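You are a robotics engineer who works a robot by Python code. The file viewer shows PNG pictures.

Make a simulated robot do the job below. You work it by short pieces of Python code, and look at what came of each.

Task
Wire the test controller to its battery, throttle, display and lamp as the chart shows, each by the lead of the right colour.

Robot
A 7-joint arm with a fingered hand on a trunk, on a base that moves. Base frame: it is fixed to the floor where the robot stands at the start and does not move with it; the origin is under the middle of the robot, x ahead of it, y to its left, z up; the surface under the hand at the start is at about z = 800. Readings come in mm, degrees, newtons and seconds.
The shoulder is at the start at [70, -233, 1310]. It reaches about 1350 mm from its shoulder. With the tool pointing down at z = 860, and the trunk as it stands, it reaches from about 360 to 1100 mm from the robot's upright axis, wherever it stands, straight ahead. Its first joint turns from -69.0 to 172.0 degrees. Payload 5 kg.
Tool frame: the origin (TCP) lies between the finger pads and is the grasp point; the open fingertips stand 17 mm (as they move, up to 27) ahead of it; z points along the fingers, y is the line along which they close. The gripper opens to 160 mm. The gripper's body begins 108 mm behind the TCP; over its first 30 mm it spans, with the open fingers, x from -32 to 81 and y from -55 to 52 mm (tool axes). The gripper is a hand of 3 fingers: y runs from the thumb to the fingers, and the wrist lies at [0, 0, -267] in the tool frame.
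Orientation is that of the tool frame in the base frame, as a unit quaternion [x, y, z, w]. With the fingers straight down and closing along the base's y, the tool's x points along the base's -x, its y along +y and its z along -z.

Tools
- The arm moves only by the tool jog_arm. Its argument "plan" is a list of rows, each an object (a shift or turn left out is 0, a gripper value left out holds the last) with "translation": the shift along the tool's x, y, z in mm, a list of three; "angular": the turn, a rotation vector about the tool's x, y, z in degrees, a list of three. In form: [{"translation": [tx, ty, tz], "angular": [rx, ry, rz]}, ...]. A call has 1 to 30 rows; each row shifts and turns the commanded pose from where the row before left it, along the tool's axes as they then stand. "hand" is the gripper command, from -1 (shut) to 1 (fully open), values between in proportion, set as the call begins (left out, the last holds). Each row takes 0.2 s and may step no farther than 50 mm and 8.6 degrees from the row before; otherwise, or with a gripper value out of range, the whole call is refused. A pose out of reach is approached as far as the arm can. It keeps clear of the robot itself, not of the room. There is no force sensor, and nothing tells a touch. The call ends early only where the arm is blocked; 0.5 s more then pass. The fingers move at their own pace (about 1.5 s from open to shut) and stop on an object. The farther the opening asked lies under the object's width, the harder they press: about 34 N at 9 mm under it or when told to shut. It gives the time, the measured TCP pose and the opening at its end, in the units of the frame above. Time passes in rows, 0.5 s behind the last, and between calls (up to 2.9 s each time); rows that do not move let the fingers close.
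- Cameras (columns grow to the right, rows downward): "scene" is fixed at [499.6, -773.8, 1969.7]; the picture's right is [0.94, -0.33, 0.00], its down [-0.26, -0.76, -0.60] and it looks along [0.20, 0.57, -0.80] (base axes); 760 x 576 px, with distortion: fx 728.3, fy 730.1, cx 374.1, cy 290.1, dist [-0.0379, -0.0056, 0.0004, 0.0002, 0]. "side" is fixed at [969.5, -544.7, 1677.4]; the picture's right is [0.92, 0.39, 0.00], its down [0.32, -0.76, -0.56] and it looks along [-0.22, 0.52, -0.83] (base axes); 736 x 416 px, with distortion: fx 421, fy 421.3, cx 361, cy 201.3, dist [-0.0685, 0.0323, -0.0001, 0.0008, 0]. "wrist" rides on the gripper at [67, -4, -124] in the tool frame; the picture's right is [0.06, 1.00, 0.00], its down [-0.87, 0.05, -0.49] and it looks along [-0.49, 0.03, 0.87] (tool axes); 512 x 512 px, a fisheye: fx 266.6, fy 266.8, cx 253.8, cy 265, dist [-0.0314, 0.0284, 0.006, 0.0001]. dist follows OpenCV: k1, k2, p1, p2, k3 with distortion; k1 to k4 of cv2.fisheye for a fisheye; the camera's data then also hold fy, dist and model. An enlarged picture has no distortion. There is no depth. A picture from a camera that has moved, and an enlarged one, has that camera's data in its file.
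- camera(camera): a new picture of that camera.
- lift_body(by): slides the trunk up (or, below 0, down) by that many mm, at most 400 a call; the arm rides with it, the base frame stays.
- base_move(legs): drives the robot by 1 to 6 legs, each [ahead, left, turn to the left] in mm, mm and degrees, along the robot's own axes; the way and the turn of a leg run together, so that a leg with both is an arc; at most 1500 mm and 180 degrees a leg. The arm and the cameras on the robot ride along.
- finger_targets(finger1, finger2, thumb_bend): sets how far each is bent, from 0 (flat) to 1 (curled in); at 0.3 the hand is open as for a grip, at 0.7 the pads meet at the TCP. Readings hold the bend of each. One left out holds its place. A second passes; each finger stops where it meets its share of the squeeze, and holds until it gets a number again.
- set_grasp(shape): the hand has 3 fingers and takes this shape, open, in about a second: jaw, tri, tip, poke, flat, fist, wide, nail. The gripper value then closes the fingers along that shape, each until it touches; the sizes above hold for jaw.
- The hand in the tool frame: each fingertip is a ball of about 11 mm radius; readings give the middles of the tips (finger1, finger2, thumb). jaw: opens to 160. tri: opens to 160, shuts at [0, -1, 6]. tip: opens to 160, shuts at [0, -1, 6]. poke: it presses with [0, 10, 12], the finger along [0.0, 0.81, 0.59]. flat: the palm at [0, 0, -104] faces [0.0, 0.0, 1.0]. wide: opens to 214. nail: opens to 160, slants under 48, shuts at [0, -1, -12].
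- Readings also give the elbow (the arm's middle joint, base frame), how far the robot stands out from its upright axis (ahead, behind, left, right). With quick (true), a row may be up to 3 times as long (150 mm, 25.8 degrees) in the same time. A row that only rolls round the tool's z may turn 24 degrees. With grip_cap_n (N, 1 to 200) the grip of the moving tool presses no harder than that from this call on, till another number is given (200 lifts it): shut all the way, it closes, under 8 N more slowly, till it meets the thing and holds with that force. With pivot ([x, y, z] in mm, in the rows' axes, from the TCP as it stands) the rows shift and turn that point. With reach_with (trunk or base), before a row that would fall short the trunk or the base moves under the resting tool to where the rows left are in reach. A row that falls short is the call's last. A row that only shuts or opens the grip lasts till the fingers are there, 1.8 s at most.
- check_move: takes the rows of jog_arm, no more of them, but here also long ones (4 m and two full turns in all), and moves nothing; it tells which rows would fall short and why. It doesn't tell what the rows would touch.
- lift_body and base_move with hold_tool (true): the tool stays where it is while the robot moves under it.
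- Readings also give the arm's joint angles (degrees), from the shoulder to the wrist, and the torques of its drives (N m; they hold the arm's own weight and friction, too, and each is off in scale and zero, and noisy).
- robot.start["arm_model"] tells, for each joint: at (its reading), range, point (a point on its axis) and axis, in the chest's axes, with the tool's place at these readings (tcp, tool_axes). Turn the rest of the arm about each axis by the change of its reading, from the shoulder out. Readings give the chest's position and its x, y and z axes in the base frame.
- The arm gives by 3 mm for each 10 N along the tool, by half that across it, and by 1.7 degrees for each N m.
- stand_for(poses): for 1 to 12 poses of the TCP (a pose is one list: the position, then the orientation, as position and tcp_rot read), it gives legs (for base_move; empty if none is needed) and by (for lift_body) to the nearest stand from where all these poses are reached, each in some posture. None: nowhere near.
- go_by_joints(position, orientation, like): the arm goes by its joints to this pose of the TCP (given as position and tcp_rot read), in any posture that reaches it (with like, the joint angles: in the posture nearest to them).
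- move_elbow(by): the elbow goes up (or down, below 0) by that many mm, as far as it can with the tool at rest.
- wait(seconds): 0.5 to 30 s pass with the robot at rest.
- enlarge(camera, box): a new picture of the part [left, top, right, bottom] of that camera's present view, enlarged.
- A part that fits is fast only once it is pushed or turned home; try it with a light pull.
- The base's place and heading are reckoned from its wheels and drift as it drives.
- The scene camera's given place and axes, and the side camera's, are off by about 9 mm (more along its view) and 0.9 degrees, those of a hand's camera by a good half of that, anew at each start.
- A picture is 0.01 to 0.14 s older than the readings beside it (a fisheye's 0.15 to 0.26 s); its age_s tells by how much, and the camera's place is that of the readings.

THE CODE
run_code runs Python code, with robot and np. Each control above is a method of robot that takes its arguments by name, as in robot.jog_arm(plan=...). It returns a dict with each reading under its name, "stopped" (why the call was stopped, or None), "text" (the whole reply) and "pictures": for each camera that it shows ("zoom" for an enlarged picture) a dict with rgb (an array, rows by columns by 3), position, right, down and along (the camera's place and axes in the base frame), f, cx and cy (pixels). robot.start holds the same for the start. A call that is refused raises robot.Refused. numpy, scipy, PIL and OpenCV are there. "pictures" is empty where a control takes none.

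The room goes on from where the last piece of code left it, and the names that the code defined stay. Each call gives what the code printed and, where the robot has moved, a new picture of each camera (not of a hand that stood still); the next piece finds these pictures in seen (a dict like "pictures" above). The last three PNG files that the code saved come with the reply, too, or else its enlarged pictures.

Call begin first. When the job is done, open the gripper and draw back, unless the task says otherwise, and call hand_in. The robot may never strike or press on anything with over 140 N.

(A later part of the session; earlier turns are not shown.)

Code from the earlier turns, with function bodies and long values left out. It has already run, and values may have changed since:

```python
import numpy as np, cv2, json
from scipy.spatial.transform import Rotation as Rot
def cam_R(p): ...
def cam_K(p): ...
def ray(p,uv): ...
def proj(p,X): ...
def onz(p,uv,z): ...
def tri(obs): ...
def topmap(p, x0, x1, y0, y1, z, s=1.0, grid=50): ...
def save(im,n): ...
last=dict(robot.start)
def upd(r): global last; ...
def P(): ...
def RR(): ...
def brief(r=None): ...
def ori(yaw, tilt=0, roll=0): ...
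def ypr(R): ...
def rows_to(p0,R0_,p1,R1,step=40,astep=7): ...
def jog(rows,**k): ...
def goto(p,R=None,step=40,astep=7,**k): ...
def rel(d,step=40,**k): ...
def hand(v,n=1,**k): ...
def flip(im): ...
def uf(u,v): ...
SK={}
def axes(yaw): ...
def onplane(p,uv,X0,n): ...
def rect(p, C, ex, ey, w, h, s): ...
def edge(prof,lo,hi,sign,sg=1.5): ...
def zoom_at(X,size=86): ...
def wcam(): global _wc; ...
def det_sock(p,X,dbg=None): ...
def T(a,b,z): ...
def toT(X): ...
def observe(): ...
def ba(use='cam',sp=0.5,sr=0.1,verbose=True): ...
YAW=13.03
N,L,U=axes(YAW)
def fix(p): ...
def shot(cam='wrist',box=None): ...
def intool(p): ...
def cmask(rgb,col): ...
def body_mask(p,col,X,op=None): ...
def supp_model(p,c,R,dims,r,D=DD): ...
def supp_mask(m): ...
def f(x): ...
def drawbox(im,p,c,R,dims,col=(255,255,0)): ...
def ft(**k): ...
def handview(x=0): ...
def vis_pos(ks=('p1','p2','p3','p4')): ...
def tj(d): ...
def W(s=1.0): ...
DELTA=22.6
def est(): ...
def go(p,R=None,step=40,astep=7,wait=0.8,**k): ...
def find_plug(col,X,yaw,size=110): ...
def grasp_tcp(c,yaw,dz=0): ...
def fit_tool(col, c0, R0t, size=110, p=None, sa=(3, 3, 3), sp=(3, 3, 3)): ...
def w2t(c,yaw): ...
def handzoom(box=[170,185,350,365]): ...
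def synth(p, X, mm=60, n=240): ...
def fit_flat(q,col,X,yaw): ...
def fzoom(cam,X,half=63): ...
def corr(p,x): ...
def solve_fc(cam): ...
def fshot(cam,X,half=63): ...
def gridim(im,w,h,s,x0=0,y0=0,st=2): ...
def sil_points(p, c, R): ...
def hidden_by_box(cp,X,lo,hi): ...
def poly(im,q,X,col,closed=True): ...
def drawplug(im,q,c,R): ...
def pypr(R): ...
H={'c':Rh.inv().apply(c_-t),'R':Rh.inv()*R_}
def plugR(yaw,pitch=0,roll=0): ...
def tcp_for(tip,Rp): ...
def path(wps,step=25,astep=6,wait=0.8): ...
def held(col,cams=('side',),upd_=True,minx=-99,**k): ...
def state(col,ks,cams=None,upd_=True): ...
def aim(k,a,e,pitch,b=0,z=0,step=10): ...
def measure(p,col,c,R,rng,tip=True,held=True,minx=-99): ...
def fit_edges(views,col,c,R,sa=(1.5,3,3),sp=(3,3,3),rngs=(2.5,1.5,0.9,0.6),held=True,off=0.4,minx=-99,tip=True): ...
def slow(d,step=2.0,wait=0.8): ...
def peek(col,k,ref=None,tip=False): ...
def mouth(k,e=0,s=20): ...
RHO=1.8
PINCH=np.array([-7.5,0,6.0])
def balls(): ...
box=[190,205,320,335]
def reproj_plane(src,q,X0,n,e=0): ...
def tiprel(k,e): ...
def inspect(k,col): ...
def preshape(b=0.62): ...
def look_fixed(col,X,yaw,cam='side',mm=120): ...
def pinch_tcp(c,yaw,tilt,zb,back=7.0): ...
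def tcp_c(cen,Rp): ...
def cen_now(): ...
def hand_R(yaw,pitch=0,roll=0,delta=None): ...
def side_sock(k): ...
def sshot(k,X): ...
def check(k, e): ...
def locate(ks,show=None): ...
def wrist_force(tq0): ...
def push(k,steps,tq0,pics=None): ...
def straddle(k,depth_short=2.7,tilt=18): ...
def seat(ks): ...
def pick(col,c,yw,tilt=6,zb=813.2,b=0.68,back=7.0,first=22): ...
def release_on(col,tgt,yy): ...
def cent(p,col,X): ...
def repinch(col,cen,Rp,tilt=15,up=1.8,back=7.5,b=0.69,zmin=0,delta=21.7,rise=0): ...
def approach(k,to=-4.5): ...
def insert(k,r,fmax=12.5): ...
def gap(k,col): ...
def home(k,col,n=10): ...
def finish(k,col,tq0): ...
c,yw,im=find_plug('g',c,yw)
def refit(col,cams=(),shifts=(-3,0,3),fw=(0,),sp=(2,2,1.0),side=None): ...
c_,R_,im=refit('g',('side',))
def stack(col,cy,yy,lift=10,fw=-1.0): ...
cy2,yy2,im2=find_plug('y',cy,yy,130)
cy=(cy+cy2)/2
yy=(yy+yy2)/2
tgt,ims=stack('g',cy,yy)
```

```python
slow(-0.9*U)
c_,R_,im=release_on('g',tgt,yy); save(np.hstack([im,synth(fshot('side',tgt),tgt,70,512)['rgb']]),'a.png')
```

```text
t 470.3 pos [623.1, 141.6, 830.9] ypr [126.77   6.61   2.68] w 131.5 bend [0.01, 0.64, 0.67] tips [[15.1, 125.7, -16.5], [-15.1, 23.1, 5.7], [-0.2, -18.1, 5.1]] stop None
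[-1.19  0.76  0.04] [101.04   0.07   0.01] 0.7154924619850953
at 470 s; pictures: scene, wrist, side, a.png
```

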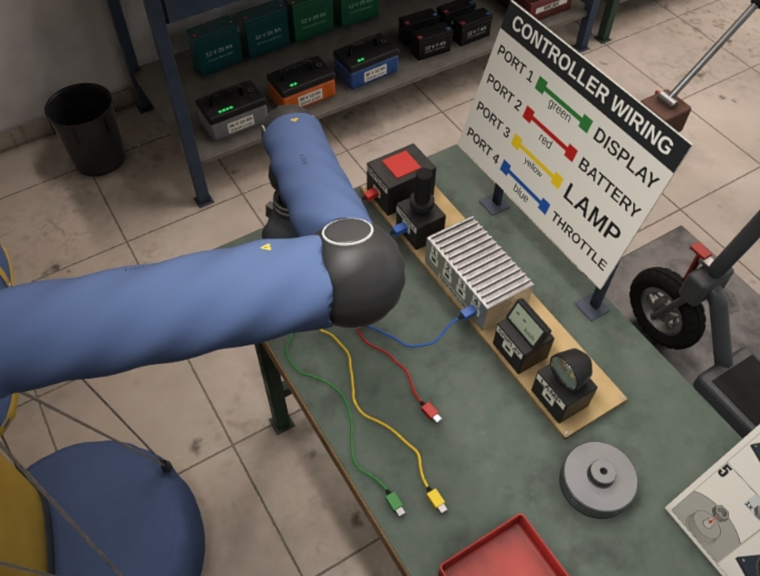

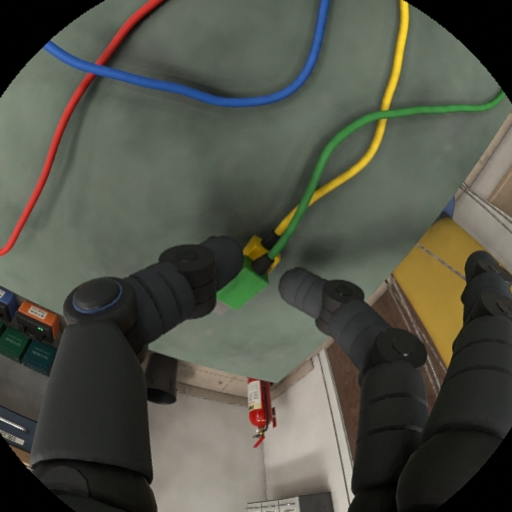

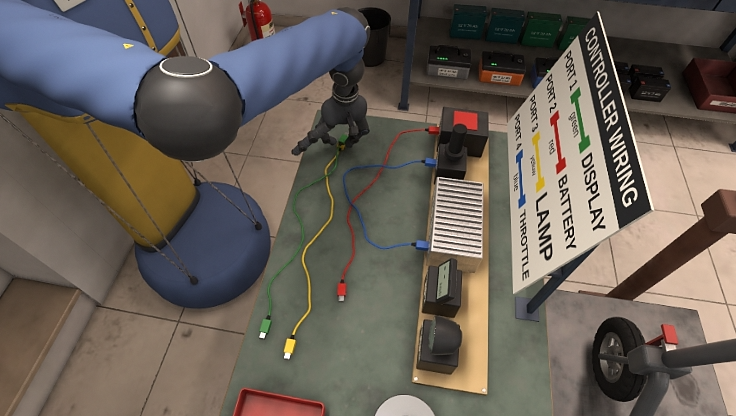

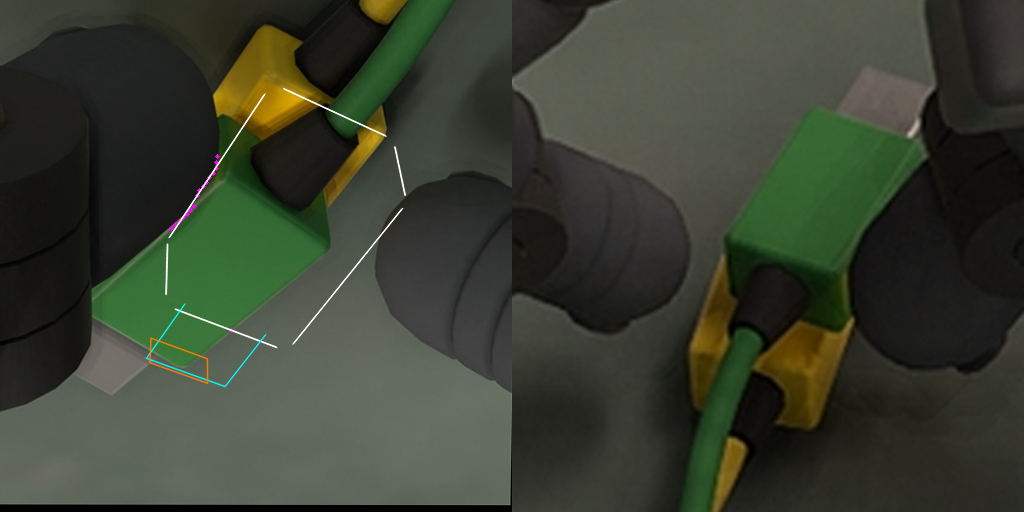

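```python
def fit_rest(col,g,yaws,z=819.4,side=True):
    vw=zoom_at(g+5*axes(yaws[0])[0],130); best=None
    m=body_mask(vw,col,g); ys,xs=np.nonzero(m); g=onz(vw,(xs.mean(),ys.mean()),z)
    for y in yaws:
        for du in (0,-2.5):
            try: c_,R_,x,im,res=fit_edges([vw],col,g+du*axes(y)[1],plugR(y),sa=(2,2,6),sp=(3,3,0.5),held=False,rngs=(3,2.5,2,1.5,1,0.6))
            except Exception: continue
            n=len(measure(vw,col,c_,R_,0.5,tip=False,held=False)[0])
            if best is None or n-30*res>best[0]: best=(n-30*res,c_,R_,im,res,n)
    _,c_,R_,im,res,n=best
    if side: c_,R_,x,im,res=fit_edges([vw,fshot('side',g)],col,c_,R_,sa=(3,3,3),sp=(2,2,1),held=False,off=0.7)
    print('rest',toT(c_),pypr(R_),'n',n,'res %.2f'%res); return c_,R_,im
c_,R_,im=fit_rest('g',tgt+7*axes(yy)[0],[88,82,94]); save(im,'a.png')
print('balls in plug frame',R_.inv().apply(balls()[1:]-c_)); print('yellow centre in plug frame',R_.inv().apply(cy-c_))
```

```text
rest [-253.61  237.12  819.64] [87.96  0.13 -0.32] n 60 res 0.28
balls in plug frame [[-23.35  19.4    8.74]
 [ -8.98 -21.86   5.4 ]]
yellow centre in plug frame [ -8.58   4.03 -13.3 ]
at 470 s; pictures: a.png
```

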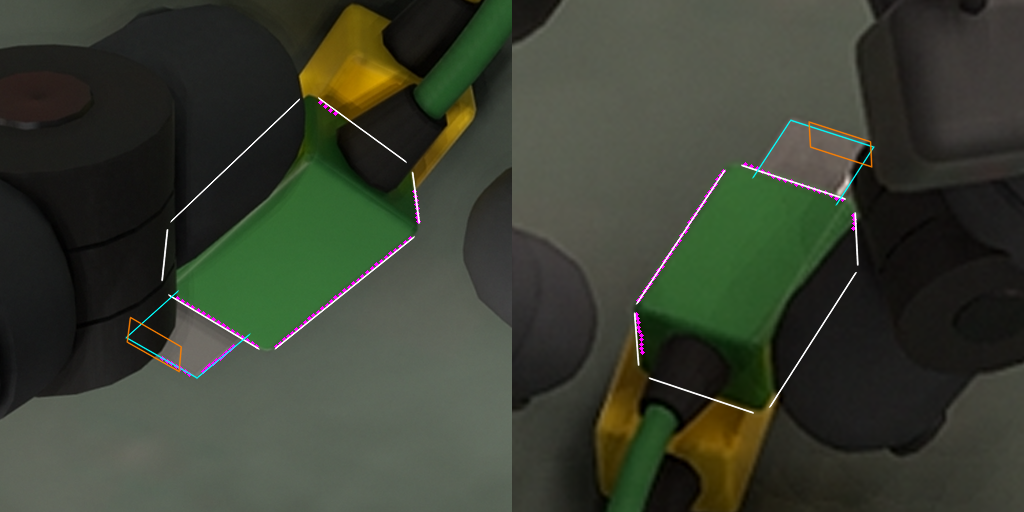

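```python
cen=c_.copy(); cen[2]=819.4; Rp=plugR(pypr(R_)[0])
ft(finger2=0.625)
R=hand_R(pypr(Rp)[0],15,0,21.7); th=np.array([0,-18.1,5.0]); want=cen+Rp.apply([-7.5,-22.3,2.6])
t,Rh=est(); b0=t+Rh.apply(th); n=6; rv=(Rh.inv()*R).as_rotvec(); wps=[]
for i in range(1,n+1):
    Ri=Rh*Rot.from_rotvec(rv*i/n); wps.append((b0+(want-b0)*i/n-Ri.apply(th),Ri))
path(wps,step=4,astep=4)
c_,R_,im=fit_rest('g',cen,[88],side=False); print('balls in plug frame',R_.inv().apply(balls()[1:]-c_)); save(im,'a.png')
```

```text
rest [-255.12  237.58  819.21] [86.72 -0.43 -0.  ] n 85 res 0.20
balls in plug frame [[-11.58  24.     0.82]
 [ -7.83 -22.06   1.22]]
at 474 s; pictures: scene, wrist, side, a.png
```

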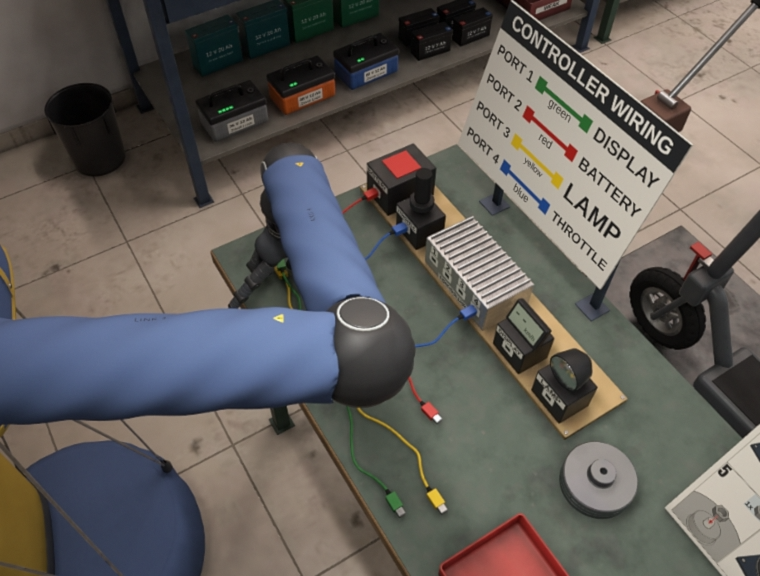

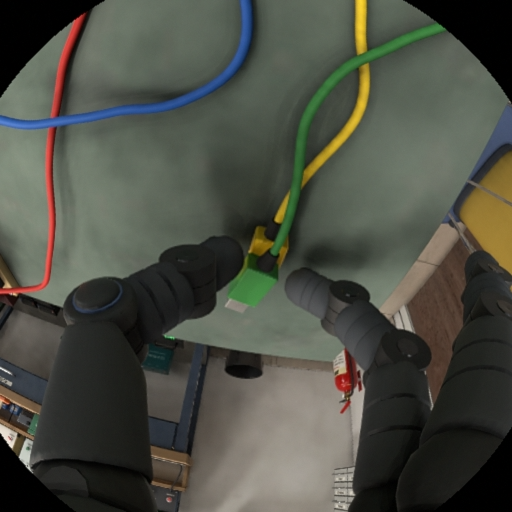

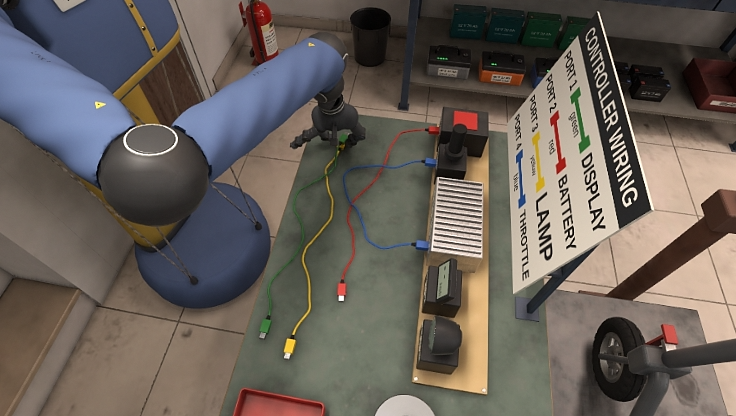

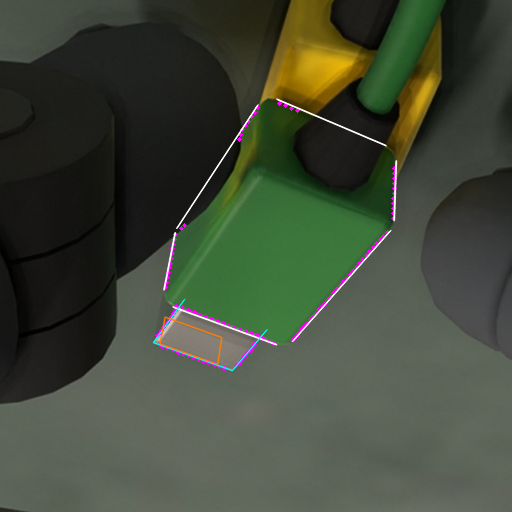

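```python
import inspect
brief(); print(PINCH,DELTA,RHO,box)
```

```text
t 473.6 pos [617.6, 146.6, 823.6] ypr [110.31  14.91  -3.93] w 131.4 bend [0.01, 0.62, 0.67] tips [[15.1, 125.7, -16.5], [-14.6, 25.8, 6.3], [-0.2, -18.1, 5.1]] stop None
[-7.5  0.   6. ] 22.6 1.8 [190, 205, 320, 335]
at 474 s; pictures: none, as the robot has not moved
```

```python
slow(0.8*U,1,0.5)
t,Rh=est(); H.update(c=Rh.inv().apply(c_-t),R=Rh.inv()*R_*Rot.from_euler('z',-4,degrees=True))
ims=[shot('wrist',box)['rgb']]
ft(finger2=0.66); ims.append(shot('wrist',box)['rgb'])
ft(finger2=0.69,thumb_bend=0.69); W(0.8); brief(); ims.append(shot('wrist',box)['rgb'])
print(R_.inv().apply(balls()[1:]-c_))
slow(10*U,2.5); brief()
c2,R2,im=refit('g',('side',))
save(np.hstack(ims),'a.png'); save(im,'b.png')
```

```text
t 477.3 pos [619.0, 148.1, 827.0] ypr [110.32  14.81  -4.  ] w 127.1 bend [0.01, 0.66, 0.68] tips [[15.1, 125.7, -16.5], [-15.2, 16.8, 8.5], [0.0, -14.2, 4.5]] stop None
[[ -5.55  16.13   1.84]
 [ -8.21 -18.47   3.87]]
t 479.1 pos [618.6, 149.2, 835.8] ypr [110.32  14.81  -4.  ] w 126.7 bend [0.01, 0.66, 0.68] tips [[15.1, 125.7, -16.5], [-15.2, 16.8, 8.5], [0.0, -14.2, 4.5]] stop None
held: cen [-253.16  238.77  830.07] ypr [78.64 -0.41 -8.19] in tool [-14.94  -1.08  10.62] n 40 res 0.39
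at 479 s; pictures: scene, wrist, side, a.png, b.png
```

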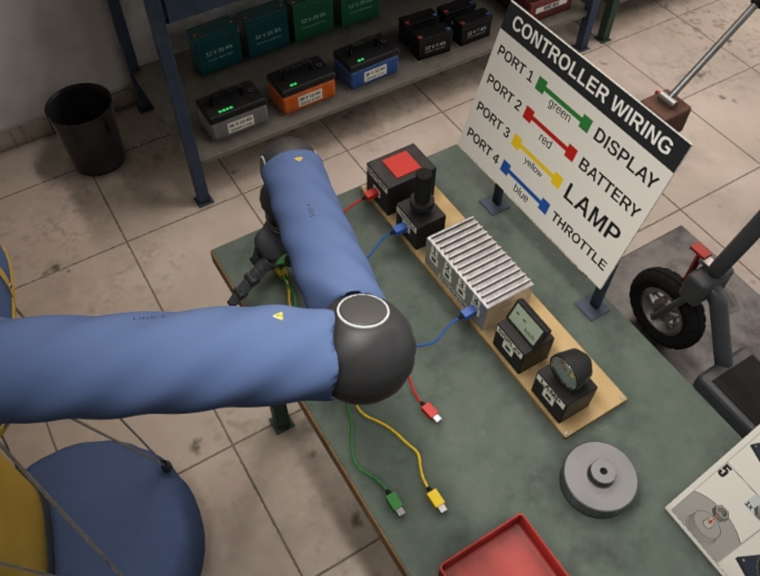

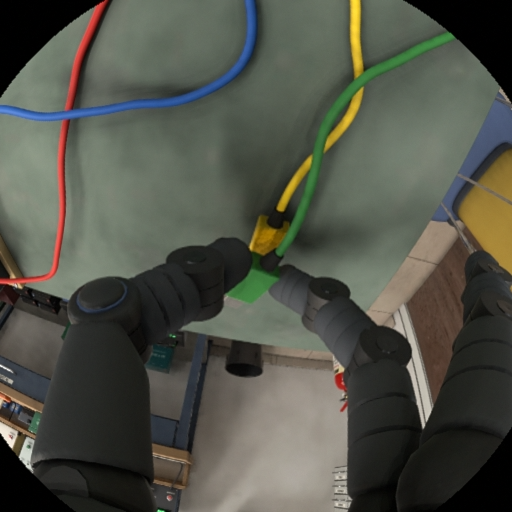

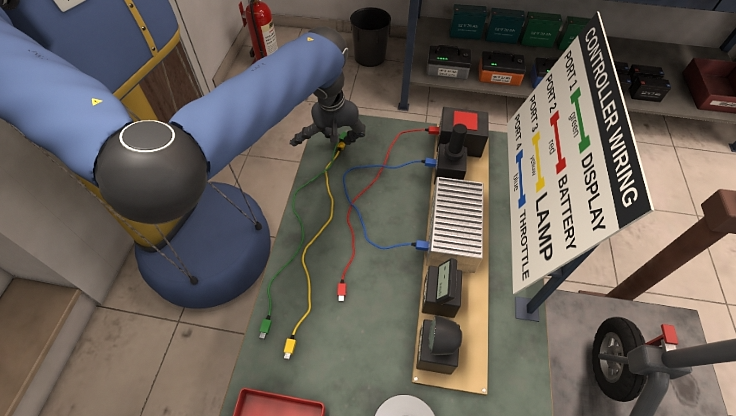

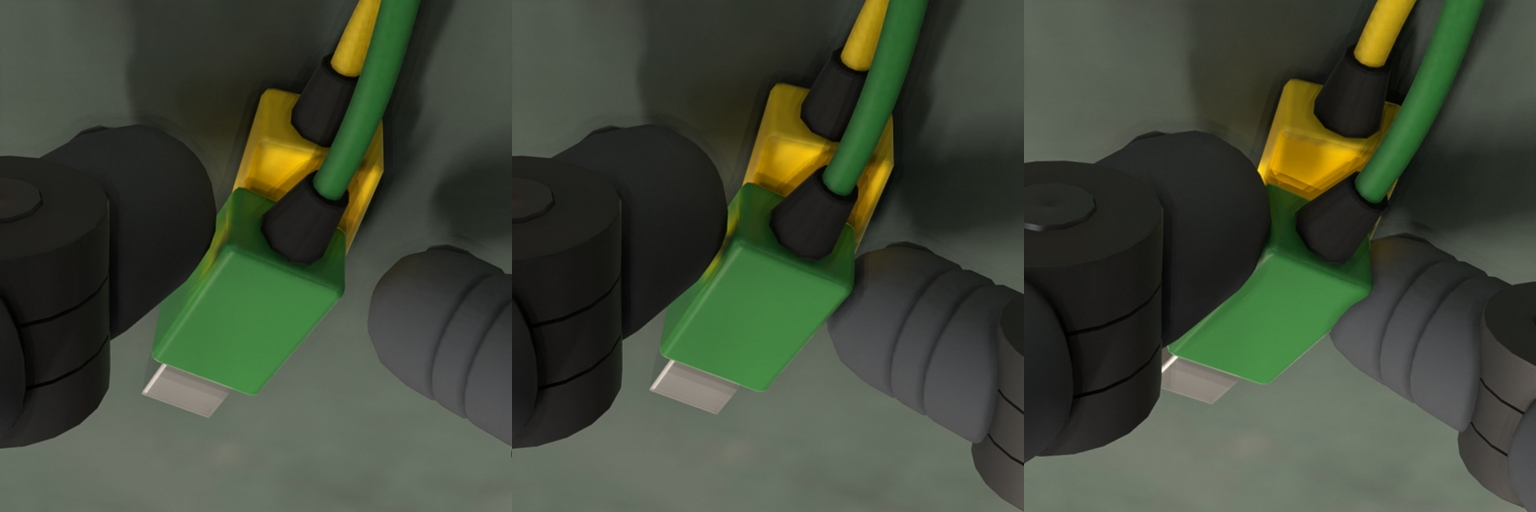

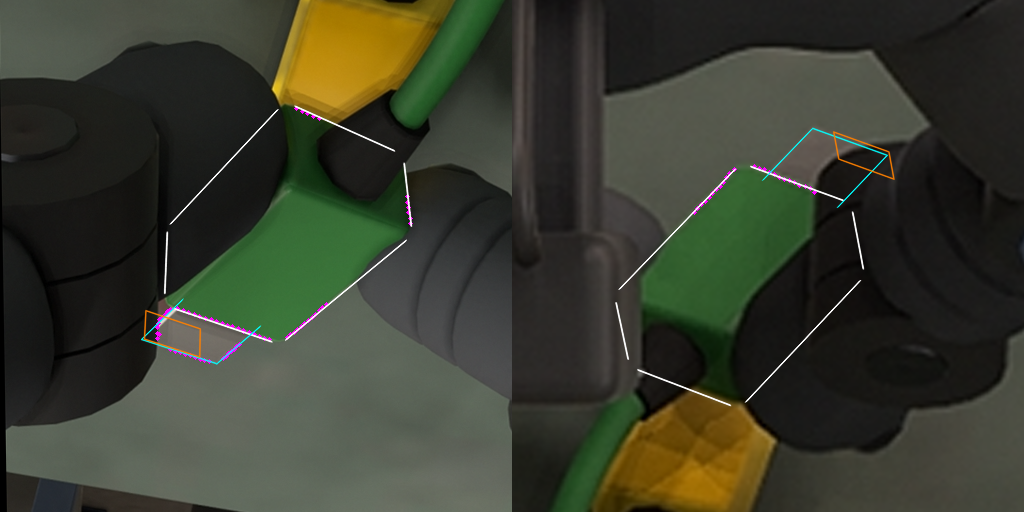

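```python
k='p1'; col='g'
print(toT(SK[k]))
wps=[tcp_for(T(-240,255,858),plugR(77,0,-8)),tcp_for(T(-195,215,878),plugR(58,0,-5)),tcp_for(T(-130,135,880),plugR(35,0,-2)),tcp_for(T(-70,80,872),plugR(YAW+4)),tcp_for(SK[k]-30*N+2*U,plugR(YAW))]
path(wps,step=14); brief()
c2,R2,im=refit('g',('side',))
e=locate([k]); print(e); im2=check(k,e)
save(im,'a.png'); save(im2,'b.png')
```

```text
[ -0.03  68.93 850.18]
t 485.3 pos [831.6, 32.5, 857.2] ypr [42.57 19.32  3.  ] w 126.7 bend [0.01, 0.66, 0.68] tips [[15.1, 125.7, -16.5], [-15.2, 16.8, 8.5], [0.0, -14.2, 4.5]] stop None
held: cen [-56.29  68.7  852.98] ypr [13.44  0.77 -0.2 ] in tool [-14.22  -1.06   9.66] n 40 res 0.33
   p1 ok hole 0.34 -0.09 bezel 0.40 -0.09
[-0.18  0.24 -0.01]
tip rel [-30.39   0.23   3.14] [ 0.41  0.77 -0.2 ]
at 485 s; pictures: scene, wrist, side, a.png, b.png
```

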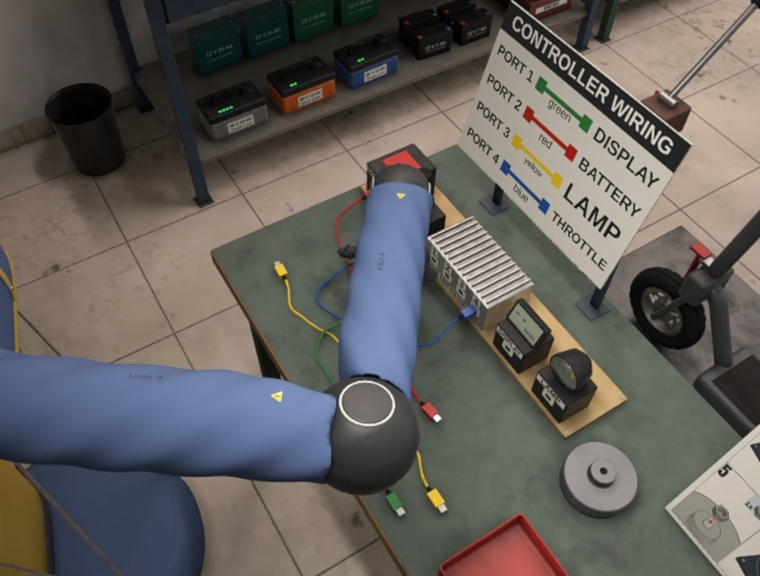

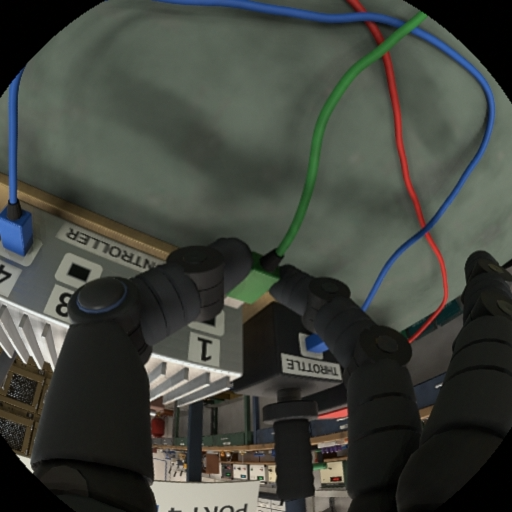

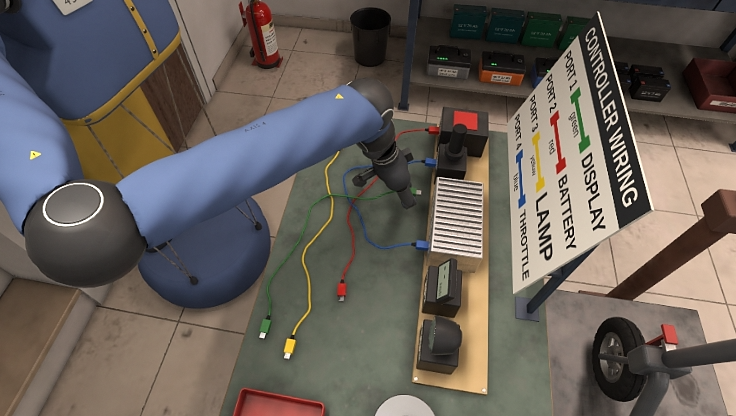

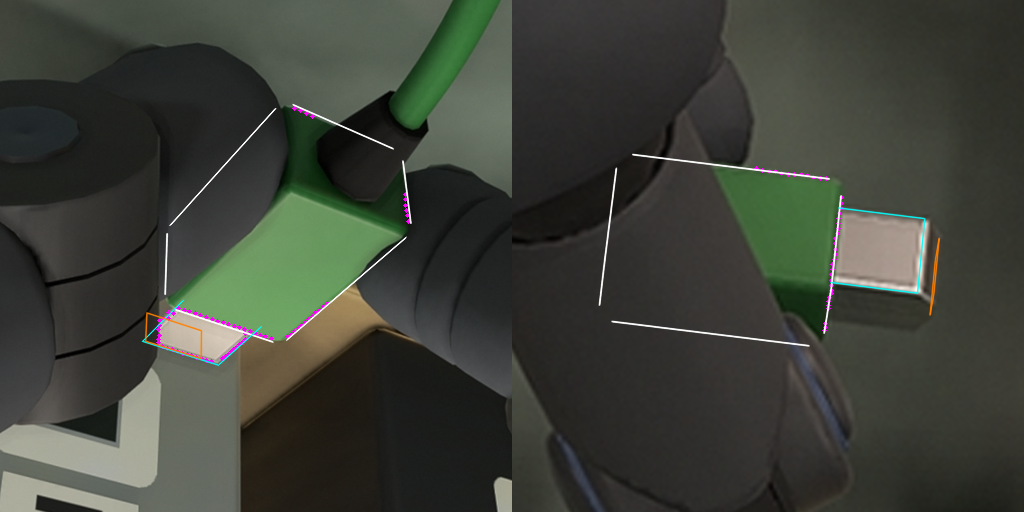

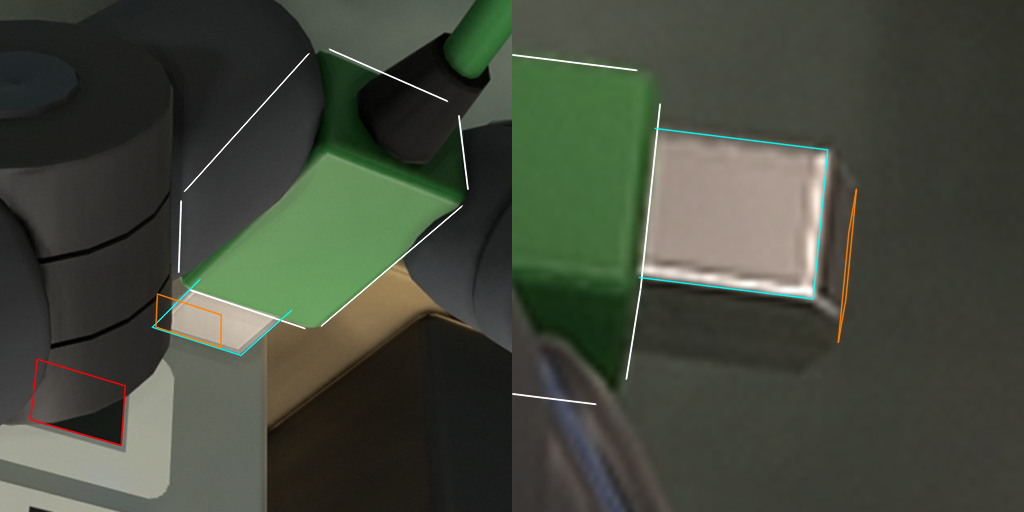

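```python
r,im=approach(k); print(r); brief(); save(im,'a.png')
```

```text
p1 ok hole 0.34 -0.09 bezel 0.40 -0.09
rel [-30.39   0.23   3.14]
   p1 ok hole -0.43 -0.07 bezel -0.33 -0.05
rel [-12.28   0.59  -0.92]
   p1 ok hole 0.22 -1.05 bezel 0.30 -1.05
tip rel [-4.81 -1.08  0.58] [ 0.53  0.74 -0.29]
[-4.81 -1.08  0.58]
t 489.6 pos [858.0, 37.6, 855.2] ypr [42.75 19.3   2.87] w 126.6 bend [0.01, 0.66, 0.68] tips [[15.1, 125.7, -16.5], [-15.2, 16.8, 8.5], [0.0, -14.2, 4.5]] stop None
at 490 s; pictures: scene, wrist, side, a.png
```

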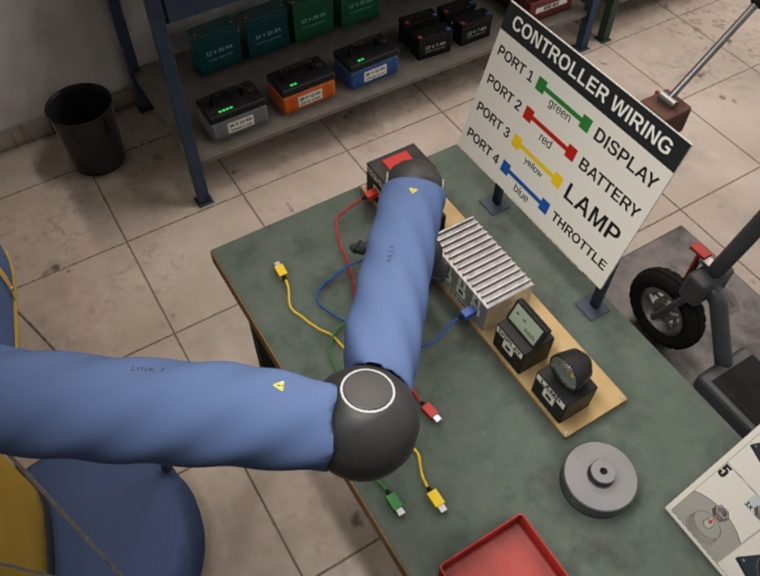

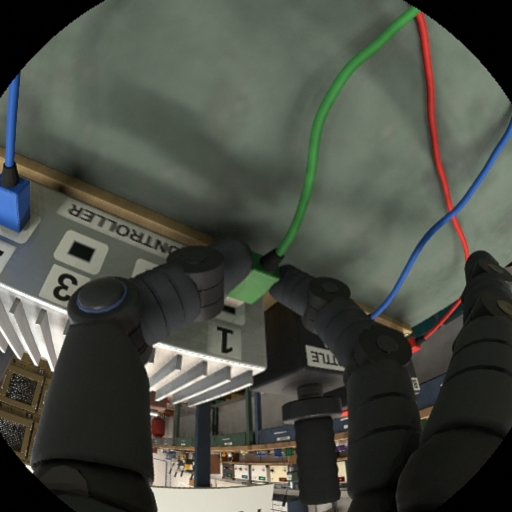

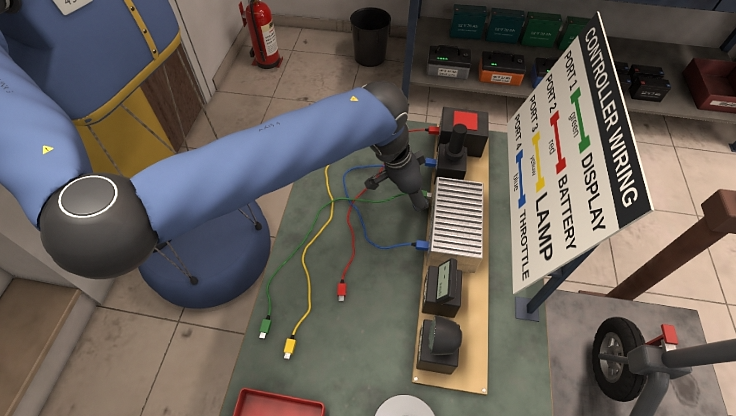

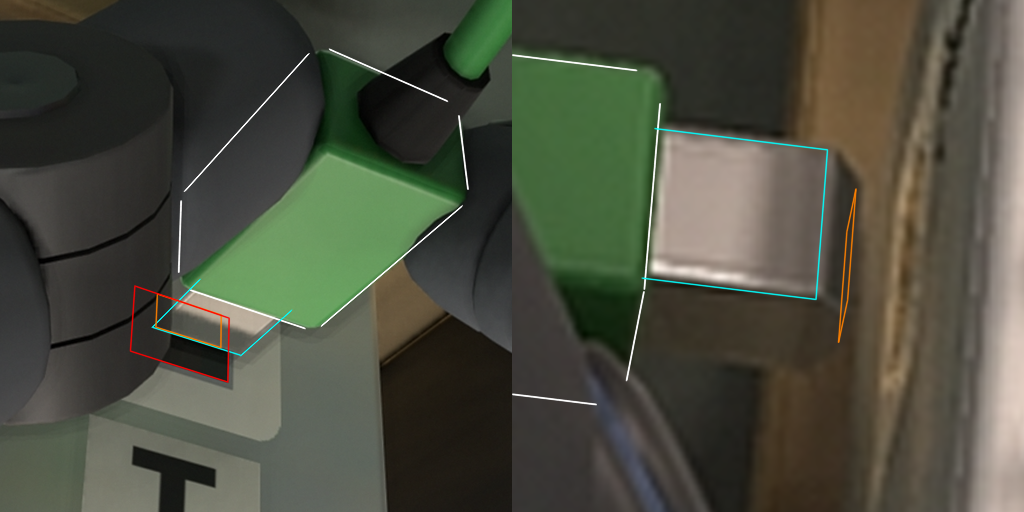

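```python
tq0,pics=insert(k,r); brief(); print('gap',gap(k,col))
save(np.hstack([cv2.resize(p,(256,256)) for p in pics]),'a.png'); save(np.hstack(seat([k])),'b.png'); save(mouth(k),'c.png')
```

```text
step 2.5 tip(nominal) [2.64 0.19 0.46] F~1.6 tq [2.49, -0.14, 0.02] tips [[-15.2, 16.8, 8.5], [0.0, -14.2, 4.5]]
step 2.5 tip(nominal) [ 2.84 -0.15  0.6 ] F~3.0 tq [2.76, -0.41, -0.16] tips [[-15.2, 16.8, 8.5], [0.1, -13.3, 2.5]]
step 2.5 tip(nominal) [5.74 0.11 0.82] F~4.5 tq [3.24, -0.32, 0.3] tips [[-15.2, 16.8, 8.5], [0.1, -13.3, 2.5]]
step 1.8 tip(nominal) [ 7.21  0.44 -0.27] F~5.9 tq [3.53, -0.62, -0.06] tips [[-15.0, 17.9, 8.7], [0.1, -13.3, 2.5]]
step 1.8 tip(nominal) [ 7.92 -0.68 -0.49] F~8.7 tq [4.19, -1.01, -0.22] tips [[-15.0, 17.9, 8.7], [0.1, -13.3, 2.5]]
step 1.8 tip(nominal) [ 8.9  -0.6  -0.35] F~12.9 tq [5.32, -1.3, -0.36] tips [[-15.0, 17.9, 8.7], [-0.2, -12.3, 2.3]]
t 499.9 pos [871.3, 40.5, 853.4] ypr [42.72 19.13  3.06] w 125.2 bend [0.01, 0.65, 0.68] tips [[15.1, 125.7, -16.5], [-15.0, 17.9, 8.7], [-0.2, -12.3, 2.3]] stop None
gap 5.183394156210551
at 500 s; pictures: scene, wrist, side, a.png, b.png, c.png
```

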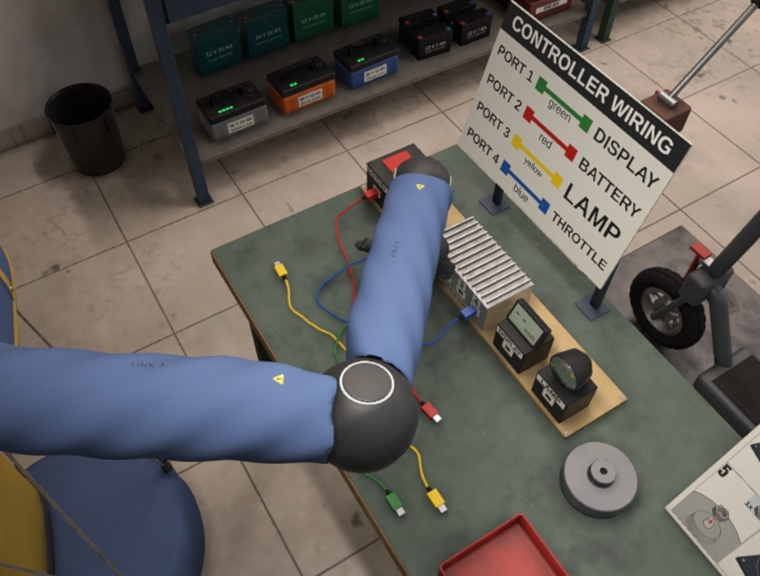

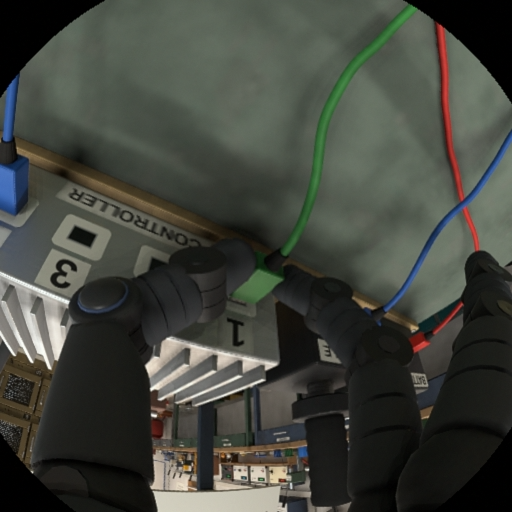

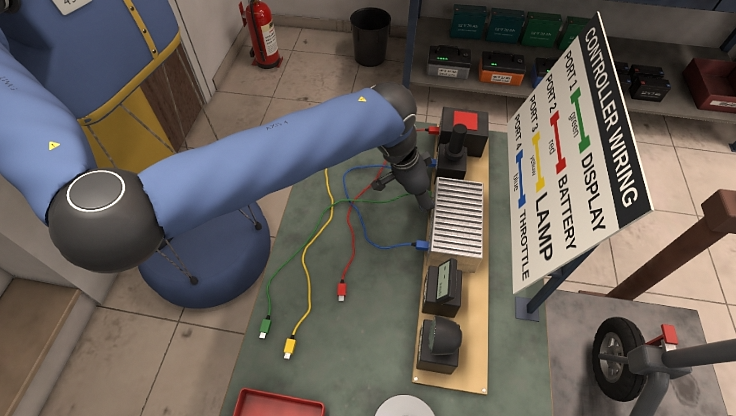

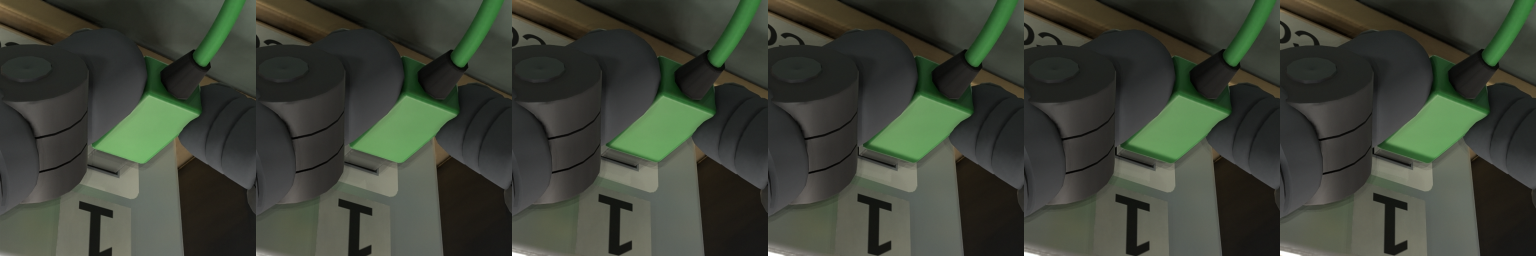

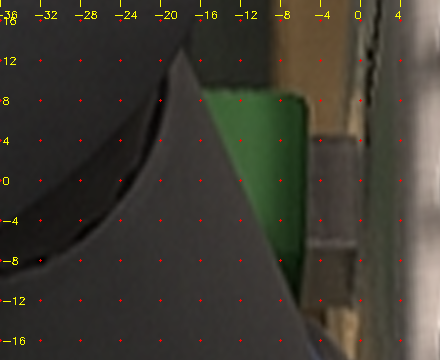

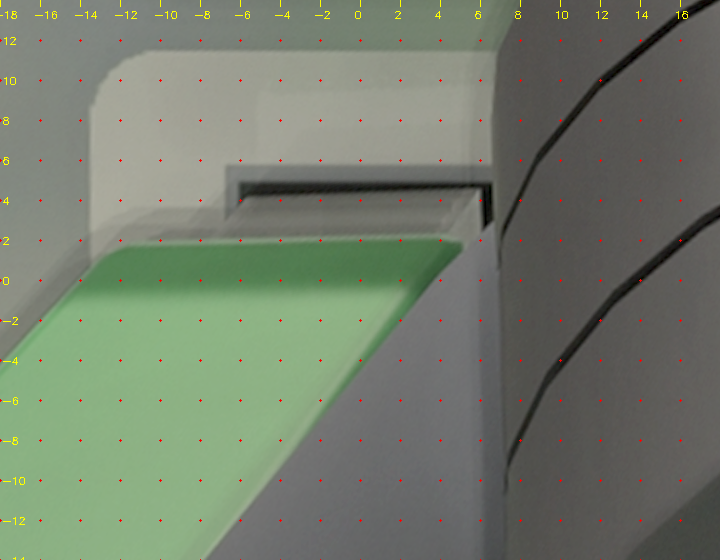

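```python
slow(-3*N,2,0.5); brief()
ft(finger2=0.64,thumb_bend=0.655); brief(); g=gap(k,col); print('gap',g)
ims=straddle(k,g-1); print('gap',gap(k,col))
save(np.hstack(ims),'a.png')
```

```text
t 501.0 pos [870.8, 40.6, 853.5] ypr [42.7  19.17  3.18] w 125.4 bend [0.01, 0.65, 0.68] tips [[15.1, 125.7, -16.5], [-15.0, 17.9, 8.7], [-0.2, -12.3, 2.3]] stop None
t 502.1 pos [871.1, 40.5, 854.7] ypr [42.83 19.12  3.04] w 134.9 bend [0.01, 0.64, 0.65] tips [[15.1, 125.7, -16.5], [-15.4, 21.6, 7.2], [0.2, -21.7, 5.5]] stop None
gap 5.1211672687152445
   p1 BAD hole -0.66 -0.34 bezel 0.12 -0.32
t 510.2 pos [849.5, 39.1, 853.8] ypr [42.72 16.85 -7.25] w 127.2 bend [0.01, 0.69, 0.68] tips [[15.1, 125.7, -16.5], [-15.0, 13.4, 5.8], [0.5, -13.9, 5.0]] stop None
balls [[-44.96  15.17   1.53]
 [-45.53 -16.22   1.09]]
gap 4.984898927653087
at 510 s; pictures: scene, wrist, side, a.png
```

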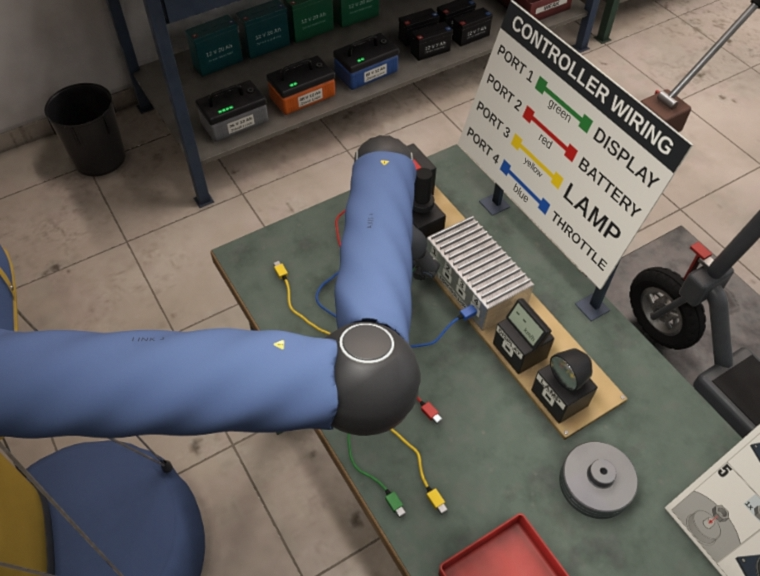

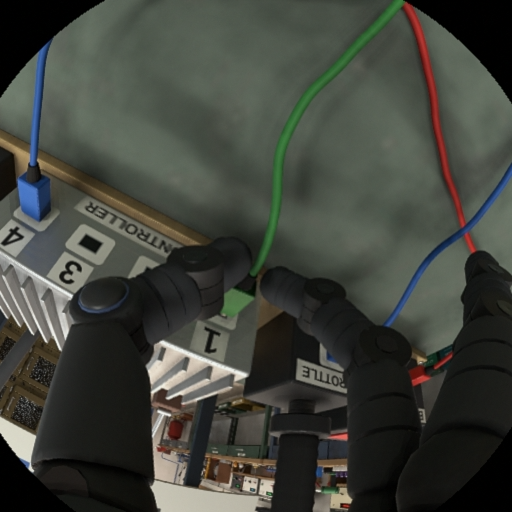

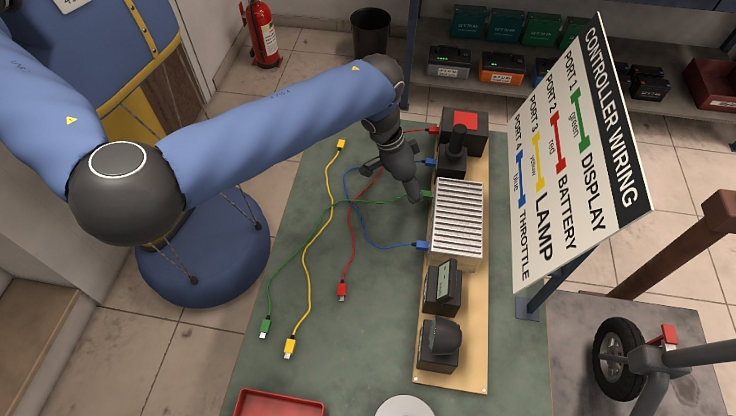

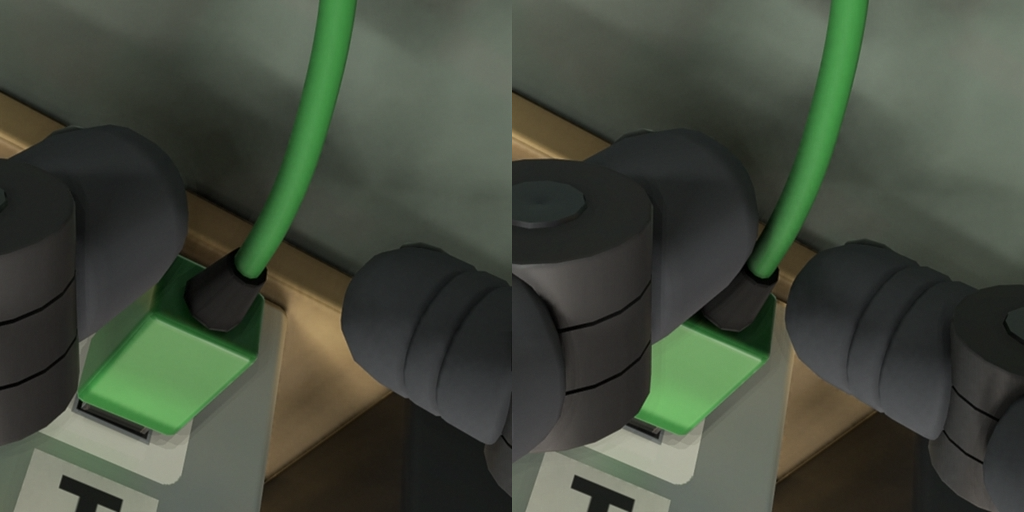

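```python
tq0,pics=home(k,col); brief()
save(np.hstack([cv2.resize(p,(256,256)) for p in pics]),'a.png'); save(np.hstack(seat([k])),'b.png')
```

```text
[[-42.96  13.13   1.73]
 [-45.08 -14.64   0.49]]
step 2.0 tip(nominal) [ 5.91 -1.32 -0.12] F~0.1 tq [1.57, -0.2, -0.11] tips [[-15.6, 11.1, 6.5], [-0.5, -11.1, 5.9]]
   gap 5.1
step 2.0 tip(nominal) [ 6.18  0.57 -0.94] F~4.7 tq [2.27, -1.25, -0.08] tips [[-16.0, 9.0, 6.1], [0.1, -20.4, 2.2]]
   gap 4.9
step 2.0 tip(nominal) [ 6.73  2.57 -0.19] F~6.7 tq [2.33, -1.85, -0.05] tips [[-14.6, 9.2, 8.4], [-0.3, -12.8, 4.5]]
   gap 5.5
step 2.0 tip(nominal) [8.59 2.01 0.13] F~7.3 tq [2.6, -1.88, 0.04] tips [[-15.1, 10.5, 9.6], [-0.6, -18.5, 7.8]]
   gap 5.1
step 2.0 tip(nominal) [10.73  1.18  0.05] F~9.8 tq [3.57, -1.92, -0.05] tips [[-15.0, 13.3, 6.3], [0.5, -7.9, 4.4]]
   gap -3.2
t 519.3 pos [855.6, 43.1, 854.8] ypr [43.06 16.76 -7.15] w 120.6 bend [0.01, 0.69, 0.7] tips [[15.1, 125.7, -16.5], [-15.0, 13.3, 6.3], [0.5, -7.9, 4.4]] stop None
at 519 s; pictures: scene, wrist, side, a.png, b.png
```

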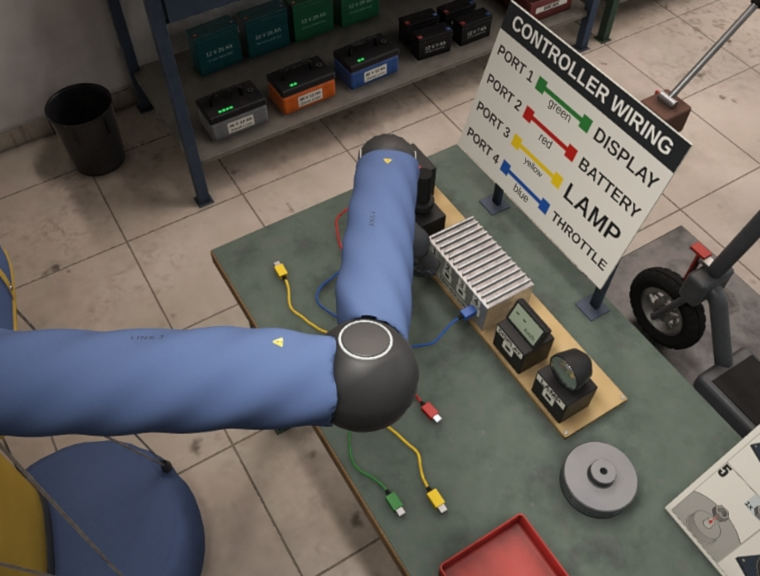

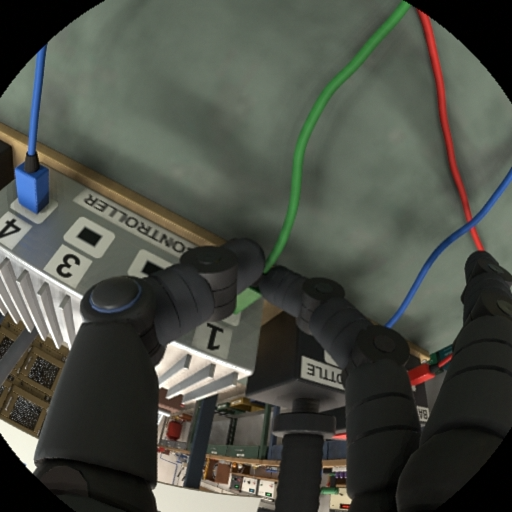

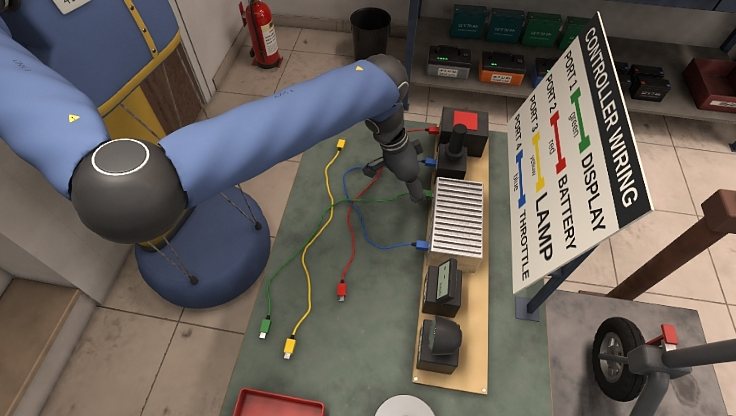

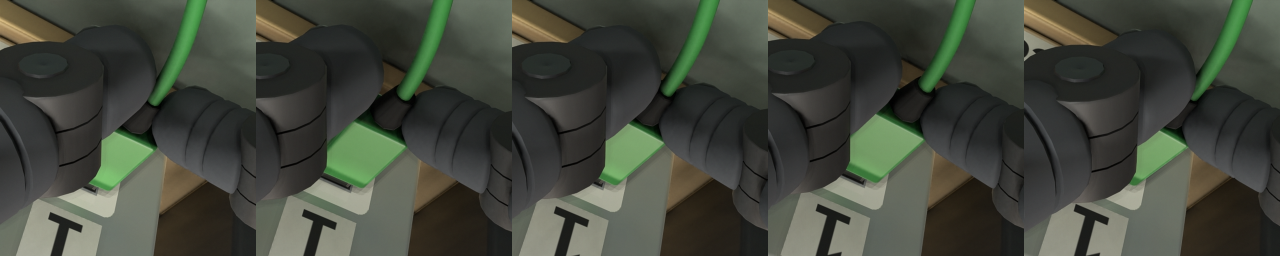

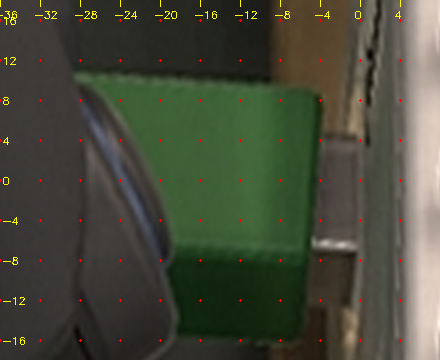

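```python
for i in range(4):
    W(0.5); print(last['fingertips'][1:],last['bend'],last['joint torques'][4:])
print(toT(balls()[1:])-toT(SK[k]))
save(np.hstack([shot('wrist',box)['rgb']]),'a.png'); save(np.hstack(seat([k])),'b.png')
```

```text
[[-15.0, 13.3, 6.3], [0.5, -7.9, 4.4]] [0.01, 0.69, 0.7] [3.75, -1.97, -0.18]
[[-15.0, 13.3, 6.3], [0.5, -7.9, 4.4]] [0.01, 0.69, 0.7] [3.97, -1.88, 0.09]
[[-15.0, 13.3, 6.3], [0.5, -7.9, 4.4]] [0.01, 0.69, 0.7] [3.76, -1.89, -0.04]
[[-15.0, 13.3, 6.3], [0.5, -7.9, 4.4]] [0.01, 0.69, 0.7] [3.82, -2.07, 0.0]
[[-37.94  15.99   1.17]
 [-41.53 -10.09   1.04]]
at 521 s; pictures: scene, wrist, side, a.png, b.png
```

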